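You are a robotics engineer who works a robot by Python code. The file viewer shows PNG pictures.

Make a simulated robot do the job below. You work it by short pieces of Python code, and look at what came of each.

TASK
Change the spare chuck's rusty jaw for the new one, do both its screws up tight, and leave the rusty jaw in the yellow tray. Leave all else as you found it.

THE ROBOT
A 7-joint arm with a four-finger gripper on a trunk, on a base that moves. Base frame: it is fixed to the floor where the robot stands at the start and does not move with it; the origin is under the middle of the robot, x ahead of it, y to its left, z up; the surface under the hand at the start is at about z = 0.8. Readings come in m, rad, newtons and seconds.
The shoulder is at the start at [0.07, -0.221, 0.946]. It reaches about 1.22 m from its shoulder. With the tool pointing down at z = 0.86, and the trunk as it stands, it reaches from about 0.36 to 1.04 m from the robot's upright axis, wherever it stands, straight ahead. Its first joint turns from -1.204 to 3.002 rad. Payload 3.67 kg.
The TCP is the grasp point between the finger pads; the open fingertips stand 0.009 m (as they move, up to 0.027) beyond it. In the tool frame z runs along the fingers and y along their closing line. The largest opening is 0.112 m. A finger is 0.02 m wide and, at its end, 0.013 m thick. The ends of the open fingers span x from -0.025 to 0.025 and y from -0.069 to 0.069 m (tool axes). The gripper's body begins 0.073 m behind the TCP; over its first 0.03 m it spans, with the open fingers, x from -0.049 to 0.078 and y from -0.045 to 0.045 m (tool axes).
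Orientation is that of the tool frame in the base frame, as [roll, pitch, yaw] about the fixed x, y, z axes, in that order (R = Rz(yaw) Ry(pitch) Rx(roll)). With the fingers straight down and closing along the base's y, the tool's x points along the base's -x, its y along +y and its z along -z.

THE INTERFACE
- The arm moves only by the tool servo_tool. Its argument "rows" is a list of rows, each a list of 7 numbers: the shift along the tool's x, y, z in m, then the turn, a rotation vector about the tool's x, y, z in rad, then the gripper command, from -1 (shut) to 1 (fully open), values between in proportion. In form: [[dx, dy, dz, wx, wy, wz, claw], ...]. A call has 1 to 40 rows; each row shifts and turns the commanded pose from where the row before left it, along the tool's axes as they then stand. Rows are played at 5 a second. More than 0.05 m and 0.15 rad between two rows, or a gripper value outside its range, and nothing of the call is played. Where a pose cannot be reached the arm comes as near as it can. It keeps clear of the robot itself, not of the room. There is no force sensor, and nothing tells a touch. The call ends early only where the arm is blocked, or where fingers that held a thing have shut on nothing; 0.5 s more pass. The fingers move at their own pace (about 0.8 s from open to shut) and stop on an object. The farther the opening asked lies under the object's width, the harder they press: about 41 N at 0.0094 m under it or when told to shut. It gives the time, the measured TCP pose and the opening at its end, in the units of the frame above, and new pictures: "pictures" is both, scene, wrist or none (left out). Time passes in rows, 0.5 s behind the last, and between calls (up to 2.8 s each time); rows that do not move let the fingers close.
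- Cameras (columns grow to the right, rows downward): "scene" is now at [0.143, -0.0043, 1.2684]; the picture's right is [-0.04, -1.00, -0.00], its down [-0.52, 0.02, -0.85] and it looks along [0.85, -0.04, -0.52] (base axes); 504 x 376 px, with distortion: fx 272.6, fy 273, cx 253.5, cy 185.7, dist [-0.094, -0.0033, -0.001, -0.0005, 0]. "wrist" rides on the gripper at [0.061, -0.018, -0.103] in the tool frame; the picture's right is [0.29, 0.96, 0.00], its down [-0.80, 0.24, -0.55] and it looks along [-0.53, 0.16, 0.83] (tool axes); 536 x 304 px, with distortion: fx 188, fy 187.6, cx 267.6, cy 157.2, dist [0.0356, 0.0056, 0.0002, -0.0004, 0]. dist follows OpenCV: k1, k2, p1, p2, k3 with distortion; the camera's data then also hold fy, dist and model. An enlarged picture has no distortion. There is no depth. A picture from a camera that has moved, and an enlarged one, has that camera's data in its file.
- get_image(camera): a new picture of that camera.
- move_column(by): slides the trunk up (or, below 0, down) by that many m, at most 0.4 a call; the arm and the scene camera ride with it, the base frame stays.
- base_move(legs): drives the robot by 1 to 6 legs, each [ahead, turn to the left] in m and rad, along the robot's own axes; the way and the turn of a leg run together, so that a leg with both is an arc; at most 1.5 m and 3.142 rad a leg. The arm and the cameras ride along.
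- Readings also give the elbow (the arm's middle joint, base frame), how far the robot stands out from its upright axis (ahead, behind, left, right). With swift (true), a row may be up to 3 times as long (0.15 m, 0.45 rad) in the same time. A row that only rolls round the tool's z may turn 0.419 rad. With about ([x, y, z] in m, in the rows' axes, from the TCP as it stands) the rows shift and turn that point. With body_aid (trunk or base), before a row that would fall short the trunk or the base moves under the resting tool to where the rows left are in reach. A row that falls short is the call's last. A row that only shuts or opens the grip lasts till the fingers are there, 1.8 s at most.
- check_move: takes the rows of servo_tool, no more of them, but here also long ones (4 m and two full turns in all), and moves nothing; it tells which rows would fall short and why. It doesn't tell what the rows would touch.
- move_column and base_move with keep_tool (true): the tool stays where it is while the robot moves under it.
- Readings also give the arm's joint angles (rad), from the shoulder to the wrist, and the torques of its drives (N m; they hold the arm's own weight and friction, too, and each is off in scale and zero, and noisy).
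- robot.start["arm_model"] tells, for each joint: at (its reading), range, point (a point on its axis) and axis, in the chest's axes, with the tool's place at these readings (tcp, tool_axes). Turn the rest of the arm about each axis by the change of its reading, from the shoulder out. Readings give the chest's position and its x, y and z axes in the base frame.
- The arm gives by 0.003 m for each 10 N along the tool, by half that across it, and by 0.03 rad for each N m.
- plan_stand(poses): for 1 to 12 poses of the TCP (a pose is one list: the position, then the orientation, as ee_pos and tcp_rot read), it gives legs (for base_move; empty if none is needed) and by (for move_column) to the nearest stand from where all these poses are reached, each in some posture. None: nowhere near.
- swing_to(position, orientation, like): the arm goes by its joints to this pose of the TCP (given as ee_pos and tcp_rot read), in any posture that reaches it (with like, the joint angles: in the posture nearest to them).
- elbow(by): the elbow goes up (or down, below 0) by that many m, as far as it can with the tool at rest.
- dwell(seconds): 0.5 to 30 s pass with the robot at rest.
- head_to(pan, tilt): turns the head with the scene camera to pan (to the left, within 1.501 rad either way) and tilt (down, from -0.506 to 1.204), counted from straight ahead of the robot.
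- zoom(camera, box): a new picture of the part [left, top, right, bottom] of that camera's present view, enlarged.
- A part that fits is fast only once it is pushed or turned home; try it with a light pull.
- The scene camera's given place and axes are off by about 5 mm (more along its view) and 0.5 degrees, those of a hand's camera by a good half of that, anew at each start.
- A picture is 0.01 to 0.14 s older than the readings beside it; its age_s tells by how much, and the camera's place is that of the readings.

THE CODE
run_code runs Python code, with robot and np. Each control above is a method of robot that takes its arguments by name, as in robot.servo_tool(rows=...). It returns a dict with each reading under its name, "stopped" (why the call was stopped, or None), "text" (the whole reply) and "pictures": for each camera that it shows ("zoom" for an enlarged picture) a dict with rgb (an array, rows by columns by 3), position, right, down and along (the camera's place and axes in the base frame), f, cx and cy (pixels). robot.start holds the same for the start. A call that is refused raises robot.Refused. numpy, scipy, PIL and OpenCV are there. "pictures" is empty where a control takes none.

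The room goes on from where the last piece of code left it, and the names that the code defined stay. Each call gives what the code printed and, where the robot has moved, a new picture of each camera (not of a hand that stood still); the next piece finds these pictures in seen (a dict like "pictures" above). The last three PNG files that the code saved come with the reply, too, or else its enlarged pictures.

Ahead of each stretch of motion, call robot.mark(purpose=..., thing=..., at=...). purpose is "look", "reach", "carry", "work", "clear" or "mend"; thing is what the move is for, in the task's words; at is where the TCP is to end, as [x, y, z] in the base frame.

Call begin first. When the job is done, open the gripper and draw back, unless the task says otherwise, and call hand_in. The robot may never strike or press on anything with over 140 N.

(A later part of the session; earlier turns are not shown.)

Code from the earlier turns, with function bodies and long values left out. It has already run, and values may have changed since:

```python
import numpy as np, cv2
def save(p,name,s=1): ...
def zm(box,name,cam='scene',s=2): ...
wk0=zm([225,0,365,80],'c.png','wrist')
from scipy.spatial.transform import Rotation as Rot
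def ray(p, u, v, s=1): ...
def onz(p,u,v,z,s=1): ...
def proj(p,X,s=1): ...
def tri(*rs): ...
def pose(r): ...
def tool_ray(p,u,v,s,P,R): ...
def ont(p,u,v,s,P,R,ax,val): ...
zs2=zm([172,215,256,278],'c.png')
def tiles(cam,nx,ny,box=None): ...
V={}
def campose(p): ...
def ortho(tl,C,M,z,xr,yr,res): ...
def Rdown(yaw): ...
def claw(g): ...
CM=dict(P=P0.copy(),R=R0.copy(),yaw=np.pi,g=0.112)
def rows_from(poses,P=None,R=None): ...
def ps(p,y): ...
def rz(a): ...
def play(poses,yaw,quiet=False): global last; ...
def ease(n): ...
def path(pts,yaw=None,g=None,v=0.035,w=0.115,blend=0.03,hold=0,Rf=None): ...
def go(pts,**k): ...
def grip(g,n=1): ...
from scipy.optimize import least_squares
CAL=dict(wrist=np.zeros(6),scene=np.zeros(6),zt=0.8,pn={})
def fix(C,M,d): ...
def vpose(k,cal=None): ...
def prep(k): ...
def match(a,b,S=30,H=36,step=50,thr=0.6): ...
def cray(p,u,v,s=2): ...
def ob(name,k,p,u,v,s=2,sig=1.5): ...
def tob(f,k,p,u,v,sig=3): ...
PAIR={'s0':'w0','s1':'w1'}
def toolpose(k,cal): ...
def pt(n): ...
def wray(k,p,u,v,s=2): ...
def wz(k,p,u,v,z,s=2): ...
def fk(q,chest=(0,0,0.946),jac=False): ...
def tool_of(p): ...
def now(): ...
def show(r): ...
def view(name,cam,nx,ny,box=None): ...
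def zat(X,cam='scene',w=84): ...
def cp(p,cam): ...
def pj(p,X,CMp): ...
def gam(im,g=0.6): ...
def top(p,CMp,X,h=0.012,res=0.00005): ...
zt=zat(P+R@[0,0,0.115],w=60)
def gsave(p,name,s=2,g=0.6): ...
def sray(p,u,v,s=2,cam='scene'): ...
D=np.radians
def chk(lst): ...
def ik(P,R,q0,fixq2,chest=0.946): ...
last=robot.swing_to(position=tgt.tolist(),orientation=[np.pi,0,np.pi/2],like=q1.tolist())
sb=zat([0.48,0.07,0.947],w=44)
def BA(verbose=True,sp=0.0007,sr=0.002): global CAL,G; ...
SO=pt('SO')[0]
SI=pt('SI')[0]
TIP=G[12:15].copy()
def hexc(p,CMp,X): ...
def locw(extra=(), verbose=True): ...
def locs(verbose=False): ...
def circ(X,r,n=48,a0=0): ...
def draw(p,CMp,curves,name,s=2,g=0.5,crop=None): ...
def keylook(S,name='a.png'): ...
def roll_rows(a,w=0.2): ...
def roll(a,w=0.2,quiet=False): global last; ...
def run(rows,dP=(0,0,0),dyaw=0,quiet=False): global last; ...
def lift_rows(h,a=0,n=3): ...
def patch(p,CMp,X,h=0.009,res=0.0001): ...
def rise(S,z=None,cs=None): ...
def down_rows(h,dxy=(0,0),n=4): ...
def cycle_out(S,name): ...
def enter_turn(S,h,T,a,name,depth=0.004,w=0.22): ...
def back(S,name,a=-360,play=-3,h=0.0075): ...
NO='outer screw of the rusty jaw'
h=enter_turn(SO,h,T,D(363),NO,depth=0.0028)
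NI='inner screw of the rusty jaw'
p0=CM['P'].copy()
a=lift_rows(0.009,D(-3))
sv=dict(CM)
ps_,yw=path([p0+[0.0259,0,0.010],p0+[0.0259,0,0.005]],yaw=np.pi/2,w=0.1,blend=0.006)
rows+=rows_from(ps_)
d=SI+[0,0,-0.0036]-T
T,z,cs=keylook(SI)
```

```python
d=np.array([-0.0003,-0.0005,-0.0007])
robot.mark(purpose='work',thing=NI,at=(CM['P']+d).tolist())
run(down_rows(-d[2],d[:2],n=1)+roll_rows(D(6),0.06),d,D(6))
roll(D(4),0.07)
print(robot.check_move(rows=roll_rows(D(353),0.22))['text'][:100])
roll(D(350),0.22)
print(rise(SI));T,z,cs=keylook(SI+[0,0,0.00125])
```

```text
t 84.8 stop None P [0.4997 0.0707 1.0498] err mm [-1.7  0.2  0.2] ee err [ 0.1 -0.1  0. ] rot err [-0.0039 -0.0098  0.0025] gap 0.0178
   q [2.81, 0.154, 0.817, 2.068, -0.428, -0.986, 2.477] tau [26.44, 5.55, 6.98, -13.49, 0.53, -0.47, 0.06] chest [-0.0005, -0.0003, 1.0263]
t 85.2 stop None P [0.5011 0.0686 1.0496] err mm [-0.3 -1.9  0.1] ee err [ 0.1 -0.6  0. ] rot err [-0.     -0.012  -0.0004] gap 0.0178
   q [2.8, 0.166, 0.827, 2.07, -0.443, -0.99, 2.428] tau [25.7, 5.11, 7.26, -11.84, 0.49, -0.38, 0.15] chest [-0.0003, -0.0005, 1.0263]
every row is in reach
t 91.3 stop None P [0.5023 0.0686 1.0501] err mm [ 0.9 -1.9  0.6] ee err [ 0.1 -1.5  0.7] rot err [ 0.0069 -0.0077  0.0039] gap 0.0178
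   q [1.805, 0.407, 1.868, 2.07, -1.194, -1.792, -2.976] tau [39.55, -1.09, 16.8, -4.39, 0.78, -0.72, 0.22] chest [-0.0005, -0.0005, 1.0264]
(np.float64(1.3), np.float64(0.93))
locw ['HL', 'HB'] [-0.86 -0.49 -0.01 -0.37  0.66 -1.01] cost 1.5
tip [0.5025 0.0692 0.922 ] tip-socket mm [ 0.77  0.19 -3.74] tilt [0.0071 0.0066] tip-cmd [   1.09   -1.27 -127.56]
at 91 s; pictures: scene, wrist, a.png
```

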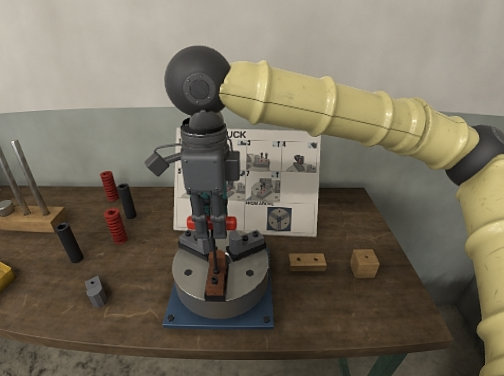

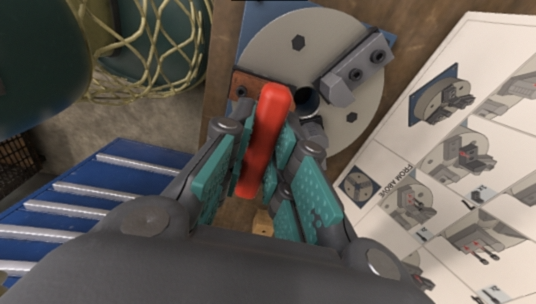

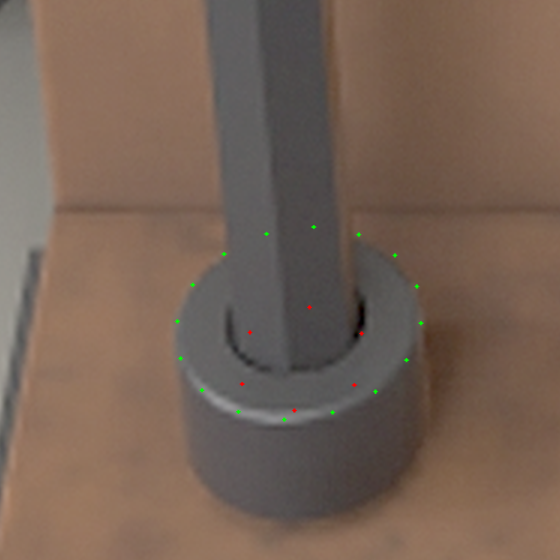

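```python
for k in (1,2,3):
    h,T=back(SI,NI,h=0.009)
    if not(abs(h-0.00125*k)<0.0005 and np.linalg.norm((T-SI)[:2])<0.003 and T[2]-SI[2]-h>0.0012): print('check');break
    h=enter_turn(SI,h,T,D(363),NI,depth=0.003)
```

```text
t 96.4 stop None P [0.5003 0.0682 1.0592] err mm [-1.1 -2.3  0.7] ee err [-0.8 -0.6  0.7] rot err [ 0.0033 -0.001   0.0053] gap 0.0181
   q [2.859, 0.12, 0.77, 2.058, -0.335, -0.983, 2.545] tau [25.01, 6.49, 4.28, -13.21, -0.15, 0.01, 0.13] chest [-0.0001, -0.0004, 1.0245]
rise (np.float64(1.3), np.float64(0.94))
locw ['HL', 'HB'] [-0.29  0.3  -0.67  0.28  0.73 -0.  ] cost 0.9
tip [0.5002 0.0692 0.9304] tip-socket mm [-1.54  0.16  4.64] tilt [0.0003 0.0036] tip-cmd [  -1.22   -1.3  -128.13]
move [ 1.535  -0.1617 -7.6386]
t 103.6 stop None P [0.5019 0.0698 1.052 ] err mm [-1.1 -0.6  1.1] ee err [ 0.1 -0.6 -0.1] rot err [ 0.0015 -0.0019  0.0065] gap 0.0181
   q [1.819, 0.407, 1.857, 2.063, -1.183, -1.785, -2.986] tau [39.1, -1.44, 14.68, -3.91, 0.4, -0.52, 0.28] chest [0.0002, -0.0004, 1.0241]
rise (np.float64(2.5), np.float64(0.93))
locw ['HL', 'HB'] [ 0.17 -0.7  -0.54 -0.46  0.35 -0.88] cost 1.3
tip [0.5024 0.0695 0.9234] tip-socket mm [ 0.65  0.46 -3.6 ] tilt [0.0016 0.0011] tip-cmd [  -0.57   -0.84 -127.54]
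t 108.6 stop None P [0.5012 0.0684 1.0595] err mm [-1.8 -2.  -0.4] ee err [-0.6 -1.2  1.6] rot err [0.001  0.0005 0.0019] gap 0.0181
   q [2.864, 0.113, 0.761, 2.054, -0.326, -0.984, 2.534] tau [24.44, 7.38, 5.68, -13.52, -0.12, 0.02, 0.09] chest [0.0001, -0.0003, 1.025]
rise (np.float64(2.5), np.float64(0.93))
locw ['HL', 'HB'] [ 0.75  0.06  0.54  0.01 -1.02  1.  ] cost 1.6
tip [0.5021 0.0688 0.9319] tip-socket mm [ 0.37 -0.2   4.96] tilt [0.0005 0.001 ] tip-cmd [  -0.84   -1.5  -127.97]
move [-0.3747  0.2037 -7.964 ]
t 115.9 stop None P [0.5045 0.0705 1.0526] err mm [ 1.9 -0.   0.6] ee err [-0.1 -0.3  0.1] rot err [ 0.0028 -0.0012  0.0026] gap 0.0181
   q [1.822, 0.408, 1.852, 2.063, -1.18, -1.782, -2.985] tau [39.58, -0.9, 17.18, -4.13, 0.02, -0.74, 0.18] chest [-0.0006, -0.0009, 1.0262]
rise (np.float64(3.8), np.float64(0.91))
locw ['HL', 'HB'] [-2.02 -1.53  0.35 -1.31  1.1   0.35] cost 7.7
tip [0.5026 0.0695 0.9248] tip-socket mm [ 0.87  0.44 -3.5 ] tilt [0.0001 0.0015] tip-cmd [   0.03   -1.06 -127.17]
t 121.0 stop None P [0.5029 0.0701 1.0616] err mm [ 0.3 -0.5  0.7] ee err [ 0.7 -1.1  0.3] rot err [-0.0012 -0.0022  0.0028] gap 0.0181
   q [2.869, 0.106, 0.757, 2.051, -0.318, -0.984, 2.525] tau [24.71, 6.96, 5.8, -13.47, -0.01, 0.14, 0.17] chest [0.0004, 0.0001, 1.0254]
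rise (np.float64(3.8), np.float64(0.93))
locw ['HL', 'HB'] [-0.72 -0.48 -0.13 -0.44  0.59  0.83] cost 1.2
tip [0.5025 0.0696 0.9334] tip-socket mm [0.77 0.6  5.08] tilt [ 0.0016 -0.0017] tip-cmd [  -0.08   -0.9  -127.59]
move [-0.7694 -0.5994 -8.0775]
t 128.2 stop None P [0.5023 0.0687 1.0547] err mm [ 0.5 -1.3  1.8] ee err [0.5 0.  1.4] rot err [ 0.003  -0.0076  0.0086] gap 0.0181
   q [1.827, 0.41, 1.854, 2.065, -1.182, -1.78, -2.988] tau [39.07, -0.96, 15.74, -3.03, 0.65, -0.52, 0.14] chest [0.0007, 0.0002, 1.0252]
rise (np.float64(5.0), np.float64(0.92))
locw ['HL', 'HB'] [-0.66 -0.03 -0.39 -0.01  0.79 -0.37] cost 0.8
tip [0.5027 0.0693 0.9261] tip-socket mm [ 0.91  0.29 -3.34] tilt [0.0068 0.0031] tip-cmd [   0.84   -0.62 -126.73]
at 128 s; pictures: scene, wrist, a.png, b.png
```

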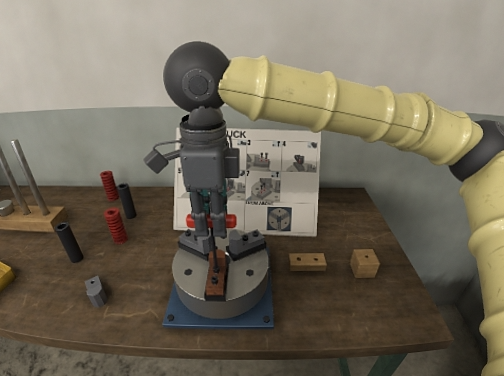

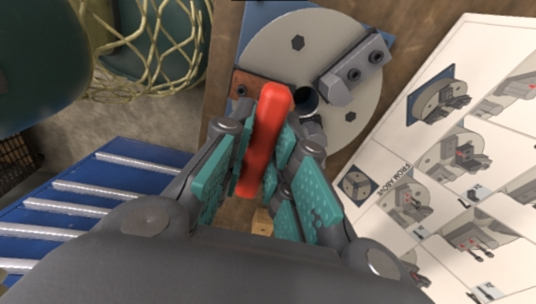

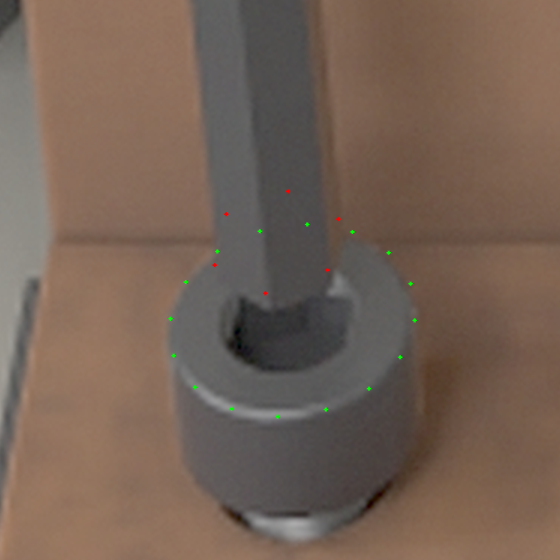

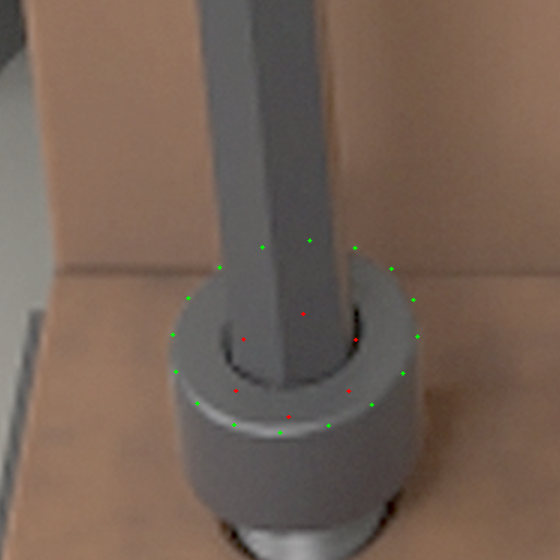

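```python
h,T=back(SI,NI,h=0.0095)
T=T-[0.0005,0.0002,0]
h=enter_turn(SI,h,T,D(183),NI,depth=0.003)
```

```text
t 133.3 stop None P [0.5029 0.0686 1.0645] err mm [ 1.1 -1.4  2.1] ee err [ 0.9 -1.   1.8] rot err [ 0.0036 -0.0008  0.0038] gap 0.0181
   q [2.85, 0.134, 0.782, 2.051, -0.353, -0.998, 2.559] tau [24.95, 6.27, 5.45, -14.98, -0.03, -0.07, 0.19] chest [0.0004, 0.0002, 1.0251]
rise (np.float64(5.0), np.float64(0.94))
locw ['HL', 'HB'] [-1.2  -0.4  -1.01 -0.37  1.56  1.93] cost 4.9
tip [0.5018 0.0689 0.9354] tip-socket mm [ 0.01 -0.16  5.87] tilt [-0.0007  0.0033] tip-cmd [  -0.06   -1.06 -127.02]
move [ 0.489   0.3624 -8.8702]
t 137.7 stop None P [0.5023 0.0699 1.0541] err mm [-0.  -0.4  0.6] ee err [1.1 0.3 0.4] rot err [0.0053 0.0029 0.0032] gap 0.0177
   q [2.241, 0.435, 1.415, 2.059, -0.963, -1.422, -0.042] tau [36.24, -0.58, 15.55, -8.52, 0.14, -0.42, 0.12] chest [0.0004, 0.0002, 1.0254]
rise (np.float64(5.2), np.float64(0.84))
locw ['HR', 'HB'] [-0.39 -1.37  0.25 -1.04  0.1  -1.44] cost 3.1
tip [0.5014 0.0688 0.9262] tip-socket mm [-0.4  -0.29 -3.48] tilt [-0.003   0.0043] tip-cmd [  -0.97   -1.55 -127.3 ]
at 138 s; pictures: scene, wrist, a.png, b.png
```

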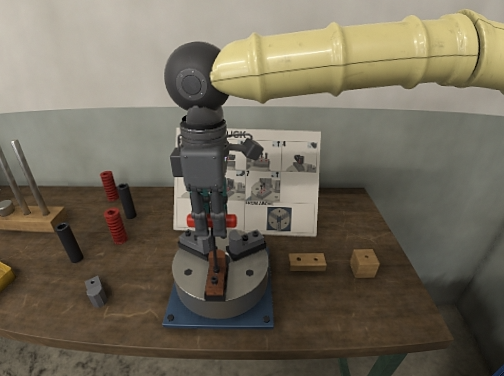

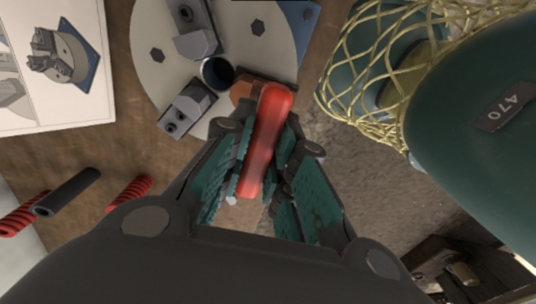

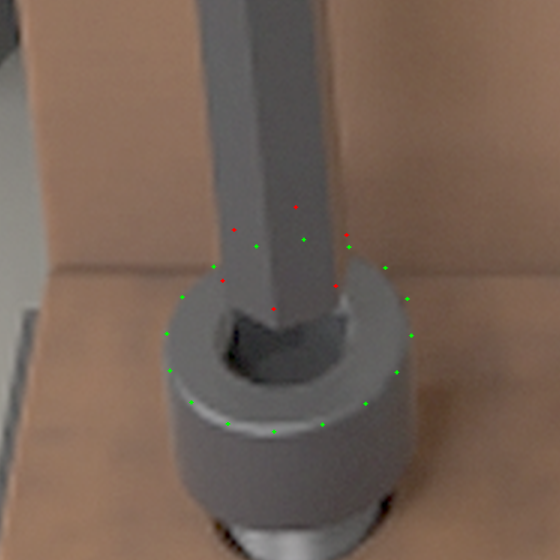

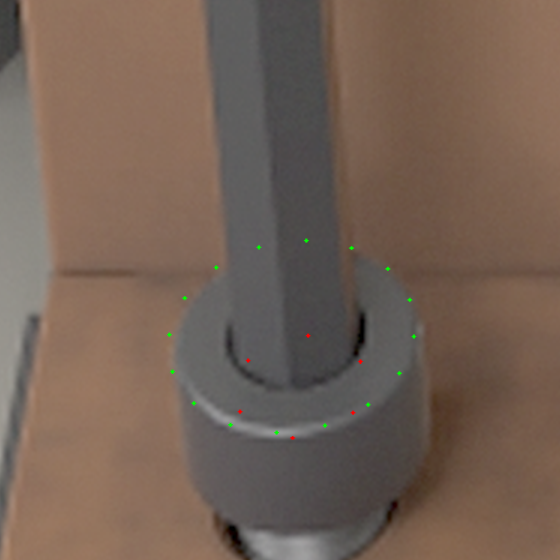

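```python
KH=(pt('KBfl')[0]+pt('KBfr')[0]+pt('KBnl')[0]+pt('KBnr')[0])/4;print(KH,wz('s3',zt,392,687,KH[2]))
p0=CM['P'].copy();sv=dict(CM)
a=lift_rows(0.012,D(-3));CM['P']=p0+[0,0,0.012];CM['yaw']+=D(-3);CM['R']=Rdown(CM['yaw'])
end=KH+[0,0.001,0.1285+0.009]
ps_,yw=path([p0+[-0.004,-0.005,0.03],[0.52,-0.08,1.075],end+[0,0,0.035],end],yaw=np.pi/2,blend=0.04)
rows=a+rows_from(ps_);CM.update(sv);print(len(rows))
t=robot.check_move(rows=rows)['text'];print(t)
if 'every row' in t:
    robot.mark(purpose='carry',thing='hex key',at=[KH[0],KH[1],0.9345])
    run(rows,end-p0,np.pi/2-CM['yaw'])
    view('w5','wrist',3,2,(100,0,500,170))
    P,R=now();zk5=zat(KH+[0,0,0.008],w=44);gsave(zk5,'a.png',2,0.5)
    wf8=zm([230,55,320,125],'b.png','wrist')
```

```text
[ 0.6069 -0.2802  0.8491] [ 0.6074 -0.2805  0.8491]
30
every row is in reach
t 144.8 stop None P [ 0.6066 -0.2785  0.9875] err mm [-0.4  0.8  0.9] ee err [1.  0.9 1.3] rot err [-0.0016  0.0008  0.0059] gap 0.0177
   q [2.674, 0.819, 0.578, 2.077, -0.986, -1.251, 2.363] tau [30.38, -20.42, 15.94, -9.4, 0.24, -0.15, 0.27] chest [0.0004, -0.0001, 1.0252]
at 145 s; pictures: scene, wrist, a.png, b.png
```

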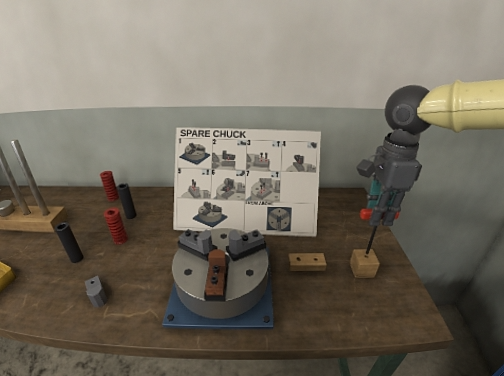

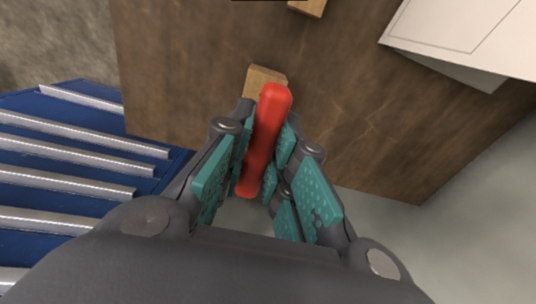

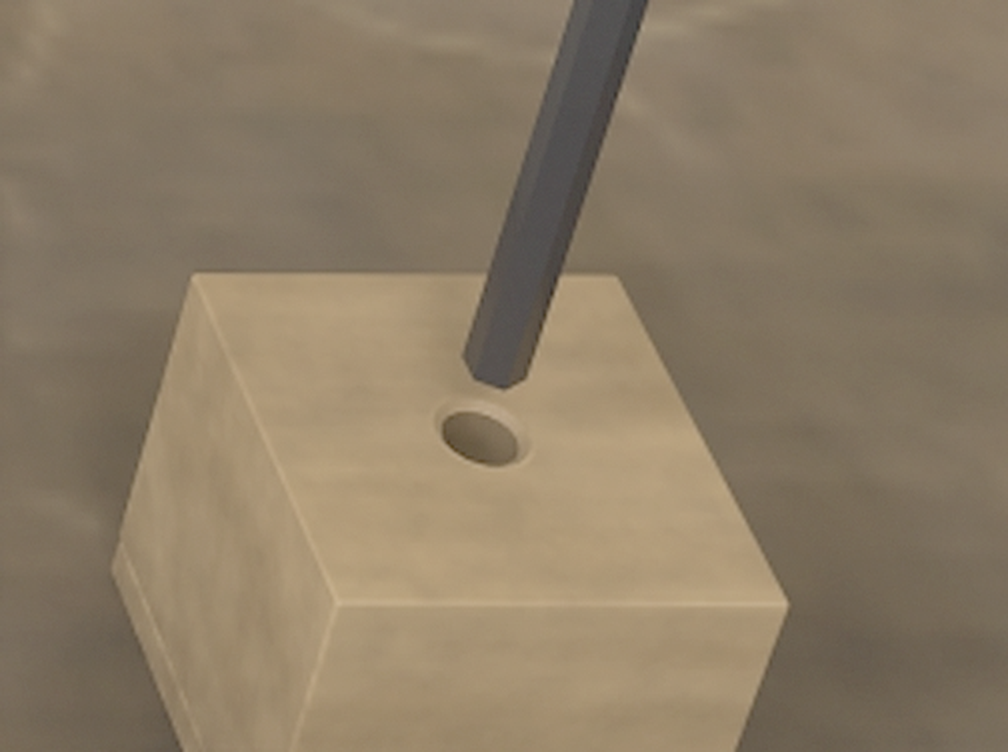

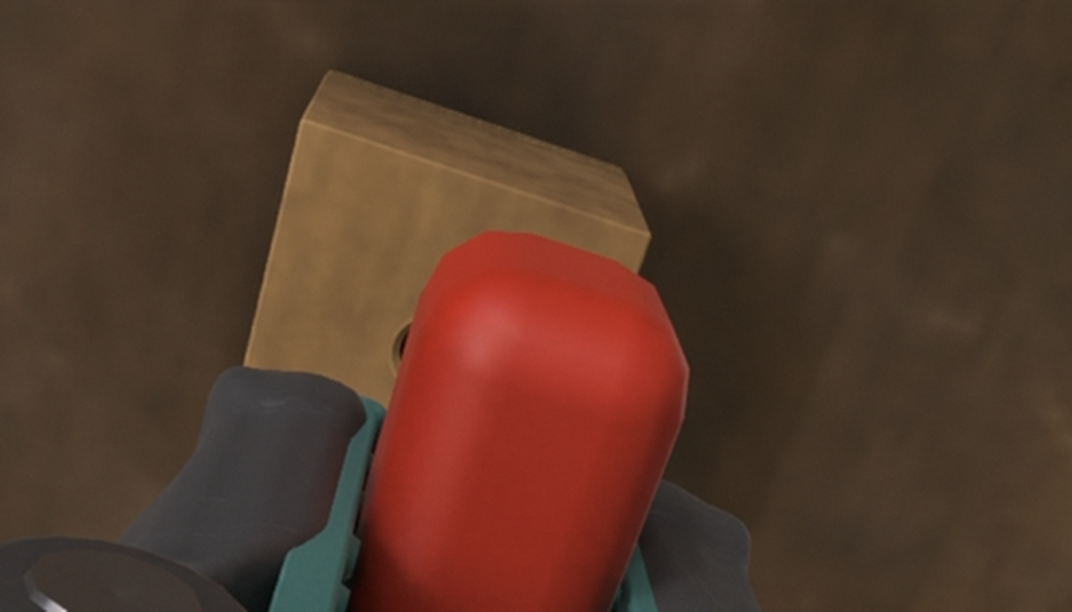

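```python
def locp(p,obs,sig=0.00012):
    P,R=tool_of(p);C,M=cp(p,'wrist')
    def f(x):
        Q=Rot.from_rotvec(x[3:]).as_matrix();C2=P+Q@(C-P)+x[:3];M2=Q@M
        return np.concatenate([x[:3]/0.0007,x[3:]/0.0015]+[np.cross(X-C2,M2@d)/sig for X,d in obs])
    s=least_squares(f,np.zeros(6),x_scale=1e-3);x=s.x;print('locp',np.round(x*1e3,2),round(s.cost,1))
    return P+x[:3],Rot.from_rotvec(x[3:]).as_matrix()@R
def sz(p,u,v,z,s=2,cam='scene',CMp=None):
    C,M=CMp or cp(p,cam);r=M@cray(p,u,v,s);return C+r*(z-C[2])/r[2]
P,R=locp(wf8,[(pt('KBnl')[0],cray(wf8,301,121)),(pt('KBfl')[0],cray(wf8,650,236))]);T=P+R@TIP
e1=T-KH;e2=sz(zk5,495,367,T[2]-0.0005)-sz(zk5,483,433,KH[2]);print(e1*1e3,e2*1e3)
e=(e1+e2)/2
if np.linalg.norm((e1-e2)[:2])<0.0015:
    a=CM['P']-[e[0],e[1],0.002];b=np.array([a[0],a[1],0.9345-(P[2]-CM['P'][2])])
    robot.mark(purpose='carry',thing='hex key',at=b.tolist())
    play([(np.array([a[0],a[1],z]),CM['R'],0) for z in (a[2],a[2]-0.004,a[2]-0.009,a[2]-0.016,a[2]-0.028,b[2]+0.01,b[2]+0.003,b[2])],CM['yaw'])
    gsave(zat(KH+[0,0,0.04],w=70),'a.png')
```

```text
locp [ 0.85 -0.72  0.2  -0.43 -0.57 -0.2 ] 1.5
[ 0.6246  1.0757 10.5144] [ 0.4163  0.8062 10.0144]
t 146.6 stop None P [ 0.6072 -0.2797  0.9353] err mm [0.8 0.4 1.9] ee err [-0.3  1.2  0.7] rot err [ 0.0005 -0.0017  0.0068] gap 0.0177
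   q [2.613, 0.824, 0.55, 2.115, -1.061, -1.171, 2.4] tau [30.03, -20.95, 15.06, -7.56, 0.13, -0.23, 0.26] chest [0.0005, -0.0002, 1.0256]
at 147 s; pictures: scene, wrist, a.png
```

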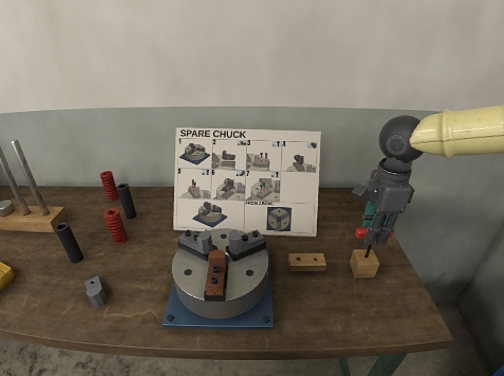

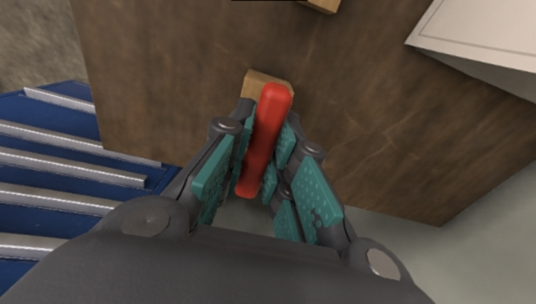

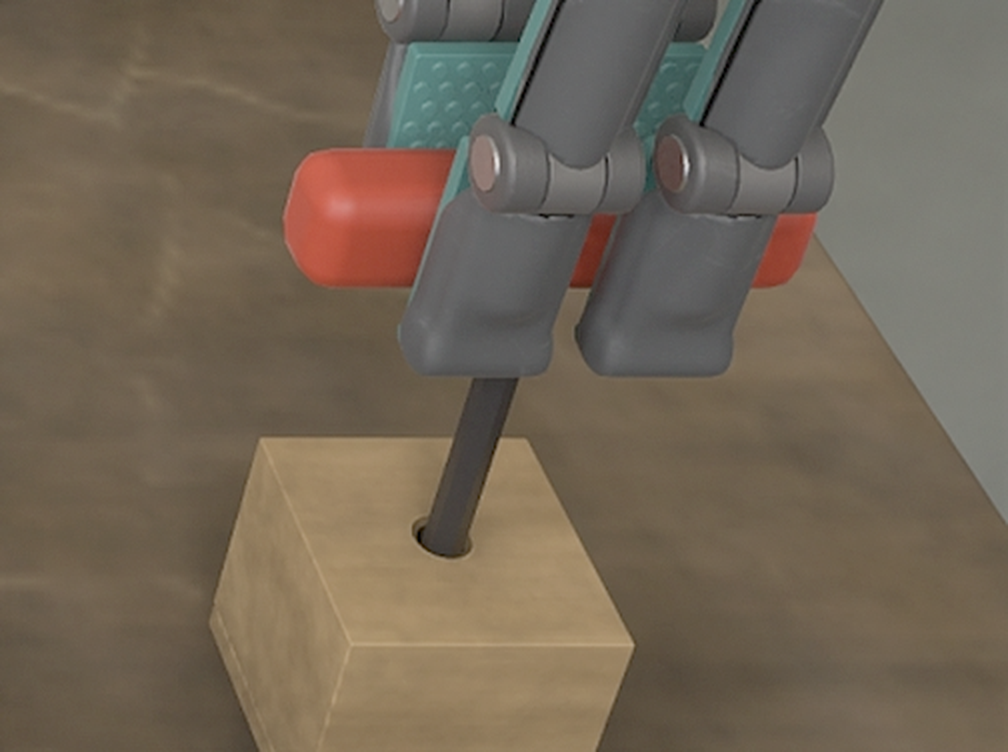

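```python
def ease(n):
    if n<=10:
        t=np.arange(1,n+1)/n;return 0.5*t+0.5*(3*t**2-2*t**3)
    v=np.ones(n);v[:3]=[0.35,0.65,0.9];v[-3:]=[0.85,0.55,0.25];return np.cumsum(v)/v.sum()
KEYCMD=CM['P'].copy()
p0=CM['P'].copy()
robot.mark(purpose='clear',thing='hex key',at=(p0+[0,0,0.045]).tolist())
play([(p0,CM['R'],0.034)]+[(p0+[0,0,z],CM['R'],0.034) for z in (0.005,0.017,0.032,0.045)],CM['yaw'],quiet=True)
GX=0.017
def over(S,yaw,z): return np.array([S[0]-GX*np.cos(yaw),S[1]-GX*np.sin(yaw),z])
end=over(SO,D(371),0.975)+[0,0.001,0]
ps_,yw=path([p0+[-0.01,0.03,0.075],end+[0,-0.03,0.03],end],yaw=D(371),g=0.025,w=0.135,blend=0.04)
t=robot.check_move(rows=rows_from(ps_))['text'];print(len(ps_),t)
if 'every row' in t:
    robot.mark(purpose='reach',thing=NO,at=over(SO,D(371),0.9465).tolist())
    play(ps_,yw)
    P,R=locw();print(P)
    wa=zat((SO+SI)/2,'wrist',w=100);gsave(wa,'a.png')
    sa=zat(SO+[0,0,0.015],w=60);gsave(sa,'b.png')
```

```text
37 every row is in reach
t 157.0 stop None P [0.459  0.0666 0.977 ] err mm [-0.2 -0.1  2. ] ee err [-0.2  0.3  2.6] rot err [-0.004   0.0036 -0.0046] gap 0.0248
   q [2.021, 0.44, 1.541, 2.211, -1.143, -1.464, -1.587] tau [36.69, -0.85, 15.7, -5.64, -0.23, -0.03, 0.05] chest [0.001, -0.0004, 1.0256]
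locw ['HR'] [-1.41 -0.75  0.28 -0.4   0.5  -0.64] cost 2.9
[0.4576 0.0659 0.9773]
at 157 s; pictures: scene, wrist, a.png, b.png
```

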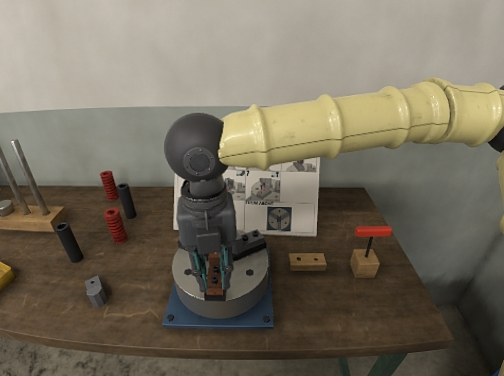

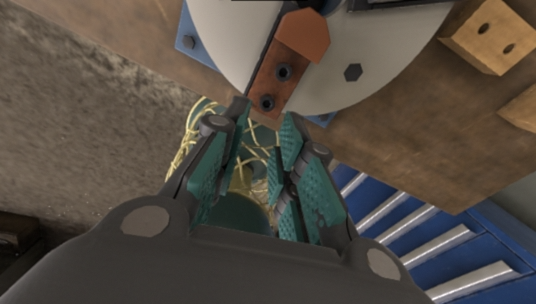

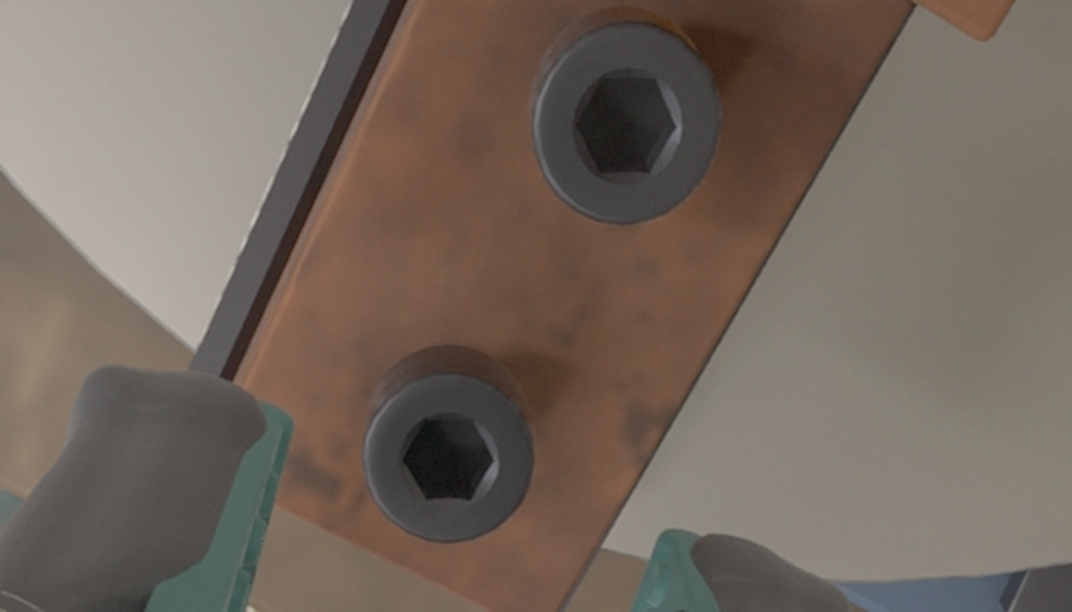

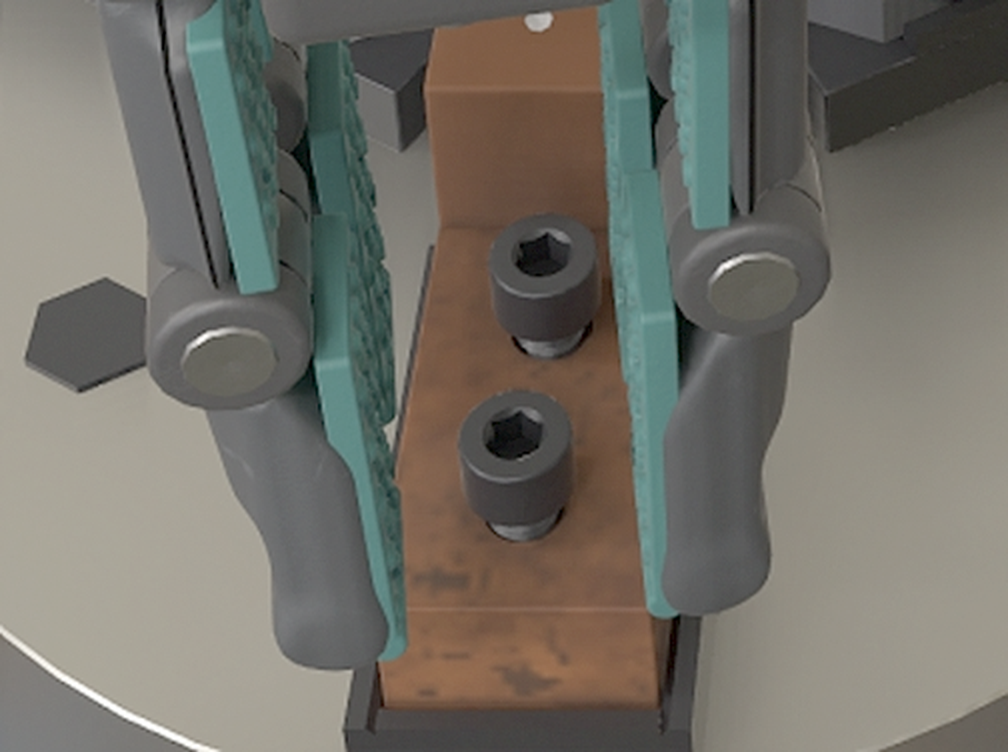

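```python
view('w6','wrist',4,2,(60,0,536,220))
view('s6','scene',3,2,(150,215,420,345));PAIR['s6']='w6'
wb=zm([440,0,536,76],'a.png','wrist');gsave(wb,'a.png')
wj=zm([205,0,385,130],'b.png','wrist');gsave(wj,'b.png')
sbk=zat([0.627,-0.14,0.82],w=50);gsave(sbk,'c.png')
```

```text
at 157 s; pictures: a.png, b.png, c.png
```

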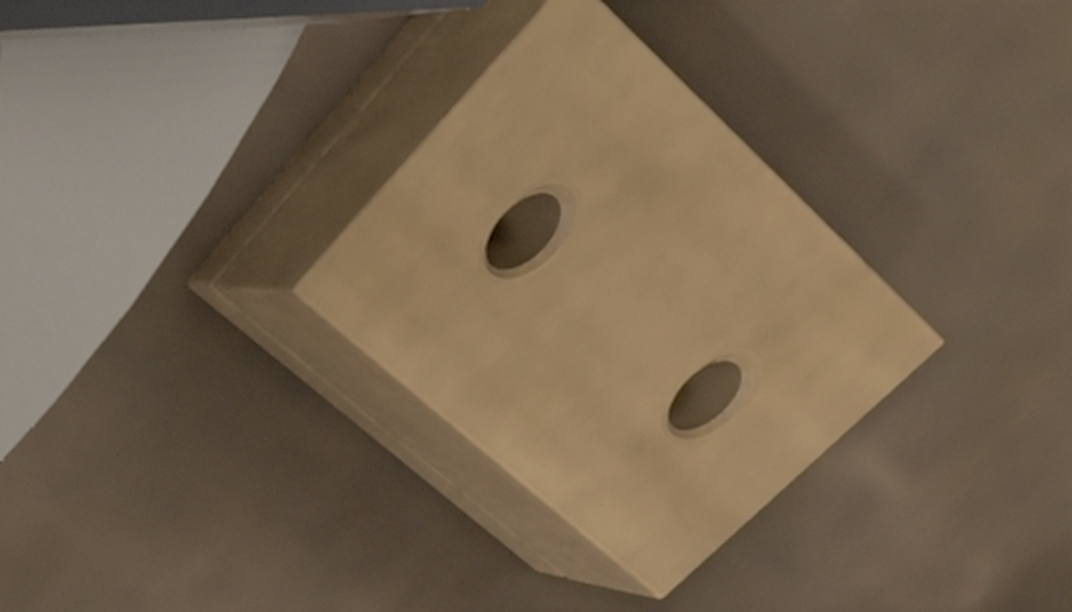

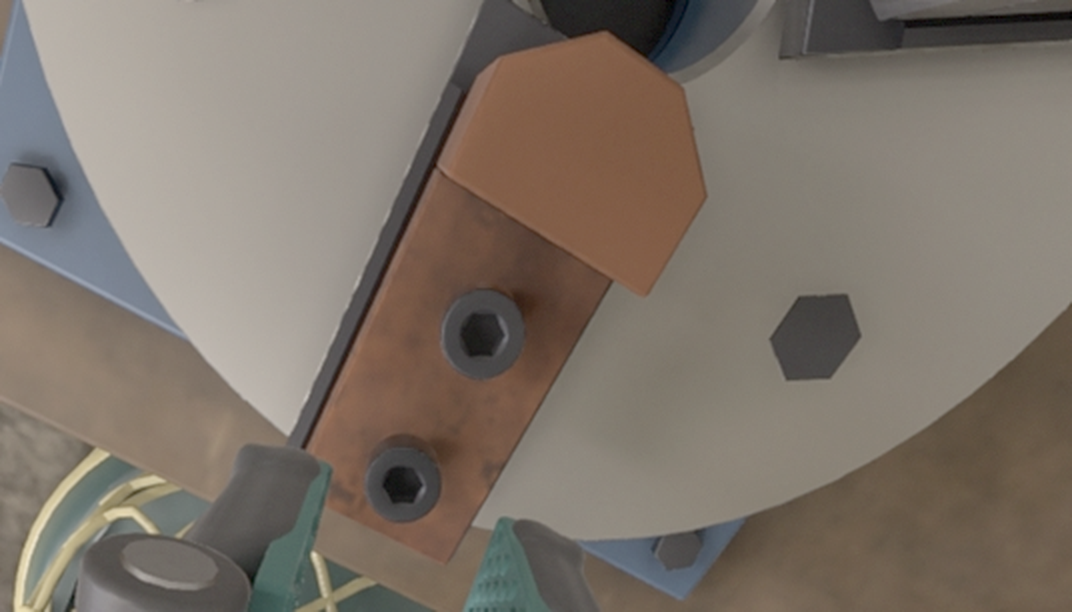

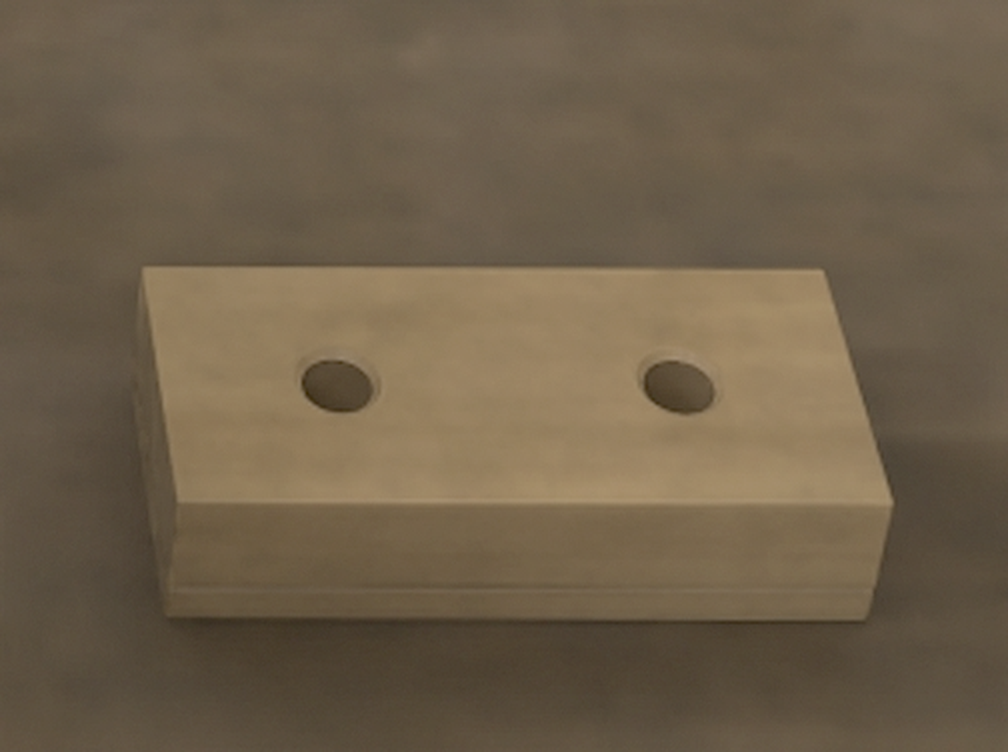

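```python
for n,l in dict(Bnl=[('w6',wb,295,290),('s6',sbk,178,503),('w0',wk0,990,399)],Bnr=[('w6',wb,663,599),('s6',sbk,893,504),('w0',wk0,678,281)],Bfr=[('w6',wb,944,342),('s6',sbk,824,270),('w0',wk0,615,448)],Bfl=[('s6',sbk,143,267),('w0',wk0,916,552)],
  BL=[('w6',wb,529,231),('s6',sbk,339,382),('w0',wk0,878,449)],BR=[('w6',wb,712,393),('s6',sbk,680,383),('w0',wk0,728,395)],
  HR=[('w6',wj,815,337)],Nl=[('w6',wj,440,165),('s6',sa,425,90)],Nr=[('w6',wj,646,296)],SOu=[('w6',wa,449,457),('s6',sa,514,433)],SIu=[('w6',wa,628,125),('s6',sa,543,254)],JTr=[('w6',wj,446,564),('s0',zs2,583,517)]).items():
    for o in l: ob(n,*o)
ob('KBnl','w5',wf8,301,121);ob('KBfl','w5',wf8,650,236)
match('s4','s6',S=8);match('w5','w1',S=8);match('w5','s4',S=8);match('w6','s4',S=10,H=26,step=30);match('w6','s0',S=10,H=26,step=30)
BA()
for n in ('SI','SO','SIu','SOu','HL','HR','HB','Nl','Nr','JTr','BL','BR','Bnl','Bnr','Bfl','Bfr'): print(n,pt(n)[0])
print([wz('w6',wj,u,v,0.9402) for u,v in [(498,57),(607,31),(684,86),(707,196)]])
P,R=toolpose('w6',CAL);print(P,CM['P'])
```

```text
s4 s6 133 [-0.057  0.095] [0.1781 0.1162]
w5 w1 80 [ 1.8447 -0.958 ] [0.6836 0.1633]
w5 s4 83 [ 1.9226 -1.0756] [0.6683 0.1698]
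w6 s4 209 [-0.982  -0.8492] [0.1469 0.1258]
w6 s0 209 [-0.9914 -0.8987] [0.1086 0.1238]
wrist [ 5.0656 -1.8703 -1.7352  3.0672  3.3501 -4.8984] +- [0.2155 0.2569 0.71   0.7864 1.0853 1.3335]
scene [ 0.608   8.0566  5.5493 -5.8175  3.1588 -5.8385] +- [0.828  0.7171 0.8466 0.5354 1.3325 0.9222]
zt 0.7992464628260724 0.000884797978431441 G [ 0.0264  0.0693 -0.0399  0.0379 -0.0228  0.0261  0.0281 -0.0771  0.025
  0.0054  0.0007  0.0264 -0.0006  0.0003  0.1283] [0.4022 0.4611 0.865 ]
s0 [ 0.09 -0.04  0.16 -0.07  0.33 -0.01]
s1 [-0.01  0.01 -0.01  0.09  0.07  0.04]
s2 [-0.    0.02 -0.01  0.02  0.02  0.04]
s3 [ 0.18 -0.13 -0.08  0.3   0.02 -0.13]
s4 [-0.02  0.02 -0.   -0.19 -0.06  0.13]
s6 [-0.24  0.12 -0.07 -0.22 -0.35 -0.06]
w0 [-0.29 -0.09  0.06 -0.38  0.31  1.2 ]
w1 [ 0.61  0.71  0.02 -0.11 -0.64 -1.6 ]
w2 [-0.22 -0.39  0.89 -1.47  0.05  0.8 ]
w3 [-0.9   0.27 -0.81 -0.85 -0.62 -0.35]
w4 [ 0.71  0.72 -0.76  0.99  0.9  -0.49]
w5 [ 0.84 -0.64  0.97  0.29 -0.39  0.04]
w6 [-0.77 -0.6  -0.3   0.08 -1.08  0.3 ]
{'prior': 0.54, 'w0s0': 0.35, 'w1s0': 0.32, 'w0w1': 0.29, 'w1w2': 0.24, 'w0w2': 0.29, 'w2s0': 0.32, 'w0w3': 0.31, 'w1w3': 0.27, 'w2w3': 0.22, 's0s4': 0.35, 'w0s4': 0.4, 'w4s4': 0.37, 'w4s0': 0.38, 'w4w0': 0.29, 's4s6': 0.28, 'w5w1': 0.29, 'w5s4': 0.36, 'w6s4': 0.31, 'w6s0': 0.29, 'KBfl': 0.36, 'KBfr': 0.35, 'KBnl': 0.45, 'KBnr': 0.24, 'SI': 0.36, 'HR': 0.32, 'Nr': 0.83, 'Nl': 1.33, 'SO': 0.29, 'HL': 0.23, 'HB': 0.25, 'LI': 0.15, 'LO': 0.19, 'LT': 0.22, 'LN1': 0.24, 'LN2': 0.26, 'Bnl': 0.68, 'Bnr': 0.43, 'Bfr': 0.18, 'Bfl': 0.11, 'BL': 0.59, 'BR': 0.74, 'SOu': 0.51, 'SIu': 0.53, 'JTr': 0.16, 'tool': 0.27}
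SI [0.5024 0.0694 0.9242]
SO [0.4765 0.0693 0.9241]
SIu [0.5029 0.0698 0.9287]
SOu [0.4766 0.0699 0.9287]
HL [0.5278 0.1346 0.8849]
HR [0.5283 0.0047 0.885 ]
HB [0.6406 0.0702 0.8848]
Nl [0.5191 0.0857 0.9394]
Nr [0.5191 0.0537 0.9398]
JTr [0.4631 0.0534 0.9156]
BL [ 0.6258 -0.1178  0.8214]
BR [ 0.6262 -0.1616  0.8214]
Bnl [ 0.6063 -0.0953  0.821 ]
Bnr [ 0.6065 -0.1847  0.8213]
Bfl [ 0.6454 -0.0951  0.8214]
Bfr [ 0.6462 -0.1848  0.821 ]
[array([0.5323, 0.0859, 0.9402]), array([0.5406, 0.0755, 0.9402]), array([0.5406, 0.0639, 0.9402]), array([0.5326, 0.054 , 0.9402])]
[0.4583 0.066  0.9767] [0.4592 0.0667 0.975 ]
at 157 s; pictures: none, as the robot has not moved
```

```python
HEX={n:pt(n)[0] for n in ('HL','HR','HB')};SO=pt('SO')[0];SI=pt('SI')[0];BL=pt('BL')[0];BR=pt('BR')[0]
SB={n:hexc(V['s4']['tiles'],vpose('s4'),HEX[n])[0]-HEX[n] for n in ('HL','HR')};REF=patch(sb,vpose('s4'),SO)
KH=(pt('KBfl')[0]+pt('KBfr')[0]+pt('KBnl')[0]+pt('KBnr')[0])/4
tg=over(pt('SOu')[0]-[0,0.0003,0],D(371),0.9465);end=CM['P']+tg-P
robot.mark(purpose='reach',thing=NO,at=tg.tolist())
ps_,yw=path([end+[0,0,0.015],end],g=0.021,v=0.008)
play(ps_+[(end,CM['R'],0.016),(end,CM['R'],0.0)],yw)
P,R=locw();print(P,tg)
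wa=zat(P+R@[GX,0,0.025],'wrist',w=100);gsave(wa,'a.png')
sa=zat(SO+[0,0,0.005],w=60);gsave(sa,'b.png')
```

```text
t 159.0 stop None P [0.4606 0.0665 0.9437] err mm [-0.3 -0.5 -1.1] ee err [0.  0.4 0. ] rot err [-0.0017  0.0036  0.0042] gap 0.0132
   q [1.986, 0.435, 1.506, 2.231, -1.199, -1.435, -1.58] tau [37.74, -0.71, 16.3, -5.49, 0.0, -0.05, 0.18] chest [0.001, -0.0004, 1.0253]
locw ['HR'] [-0.44 -0.49  0.24 -0.2   0.04 -0.28] cost 0.5
[0.4602 0.066  0.9439] [0.4599 0.0664 0.9465]
at 159 s; pictures: scene, wrist, a.png, b.png
```

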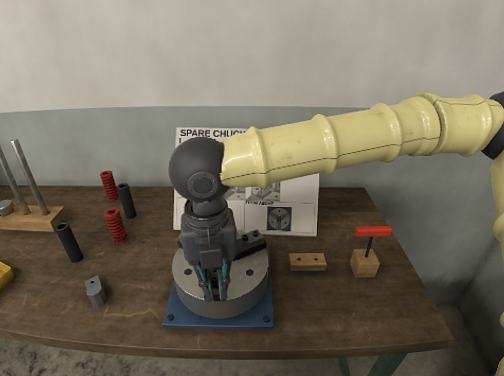

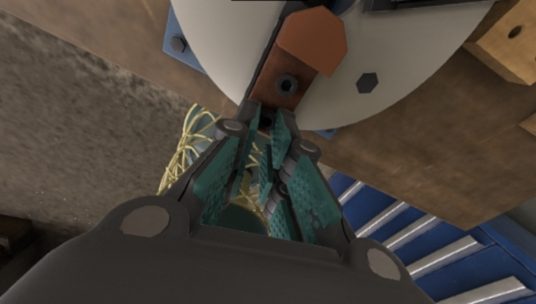

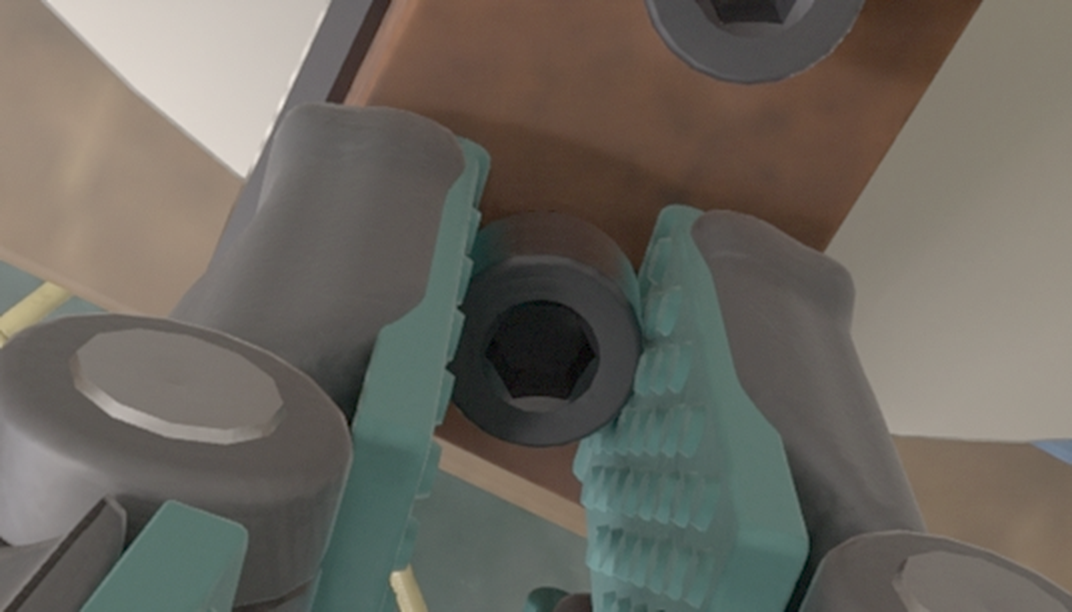

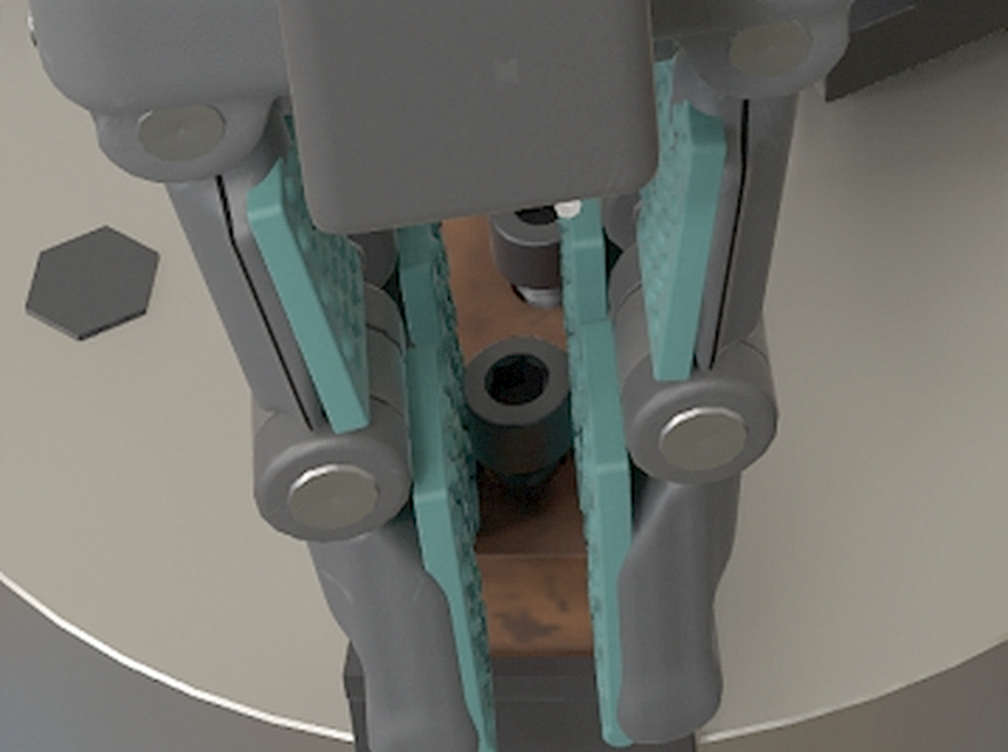

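```python
HEADT=R.T@(tri(sray(sa,516,380),sray(wa,543,350,cam='wrist'))[0]-now()[0]);print('head top in tool',HEADT, R.T@(pt('SOu')[0]-P))
Pg=P.copy();wa0=wa
robot.mark(purpose='carry',thing=NO,at=over(BR,D(342),0.856).tolist())
go([CM['P']+[0,0,0.007]],v=0.003)
P,R=locw();wa=zat(P+R@[GX,0,0.025],'wrist',w=100);print(P-Pg)
if P[2]-Pg[2]>0.004 and abs(last['finger_gap']-0.013)<0.001:
    go([CM['P']+[0,0,0.031]],v=0.008)
P,R=locw()
wa=zat(P+R@[GX,0,0.035],'wrist',w=100);gsave(wa,'a.png')
sa=zat(P+R@[GX,0,0.04],w=50);gsave(sa,'b.png')
```

```text
head top in tool [ 0.0171 -0.      0.0156] [ 0.017  -0.0007  0.0151]
t 159.9 stop None P [0.4606 0.0662 0.9517] err mm [-0.3 -0.9 -0.1] ee err [ 0.4 -0.4 -1.2] rot err [-0.0038  0.0032  0.0044] gap 0.0132
   q [1.995, 0.438, 1.511, 2.227, -1.187, -1.44, -1.587] tau [38.25, -0.69, 16.3, -6.72, -0.05, -0.24, 0.06] chest [0.001, -0.0005, 1.0253]
locw ['HR'] [-0.19 -0.44  0.22 -0.2  -0.01 -0.19] cost 0.3
[ 0.0002 -0.0003  0.008 ]
t 161.0 stop None P [0.4607 0.0669 0.9831] err mm [-0.2 -0.1  0.4] ee err [0.  1.3 1.9] rot err [-0.0014  0.0036  0.0036] gap 0.0132
   q [2.023, 0.44, 1.552, 2.203, -1.134, -1.475, -1.6] tau [37.72, -1.4, 16.67, -6.49, -0.11, -0.13, 0.15] chest [0.0011, -0.0004, 1.026]
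locw ['HR'] [-0.62 -0.55  0.22 -0.31  0.21 -0.35] cost 0.8
at 161 s; pictures: scene, wrist, a.png, b.png
```

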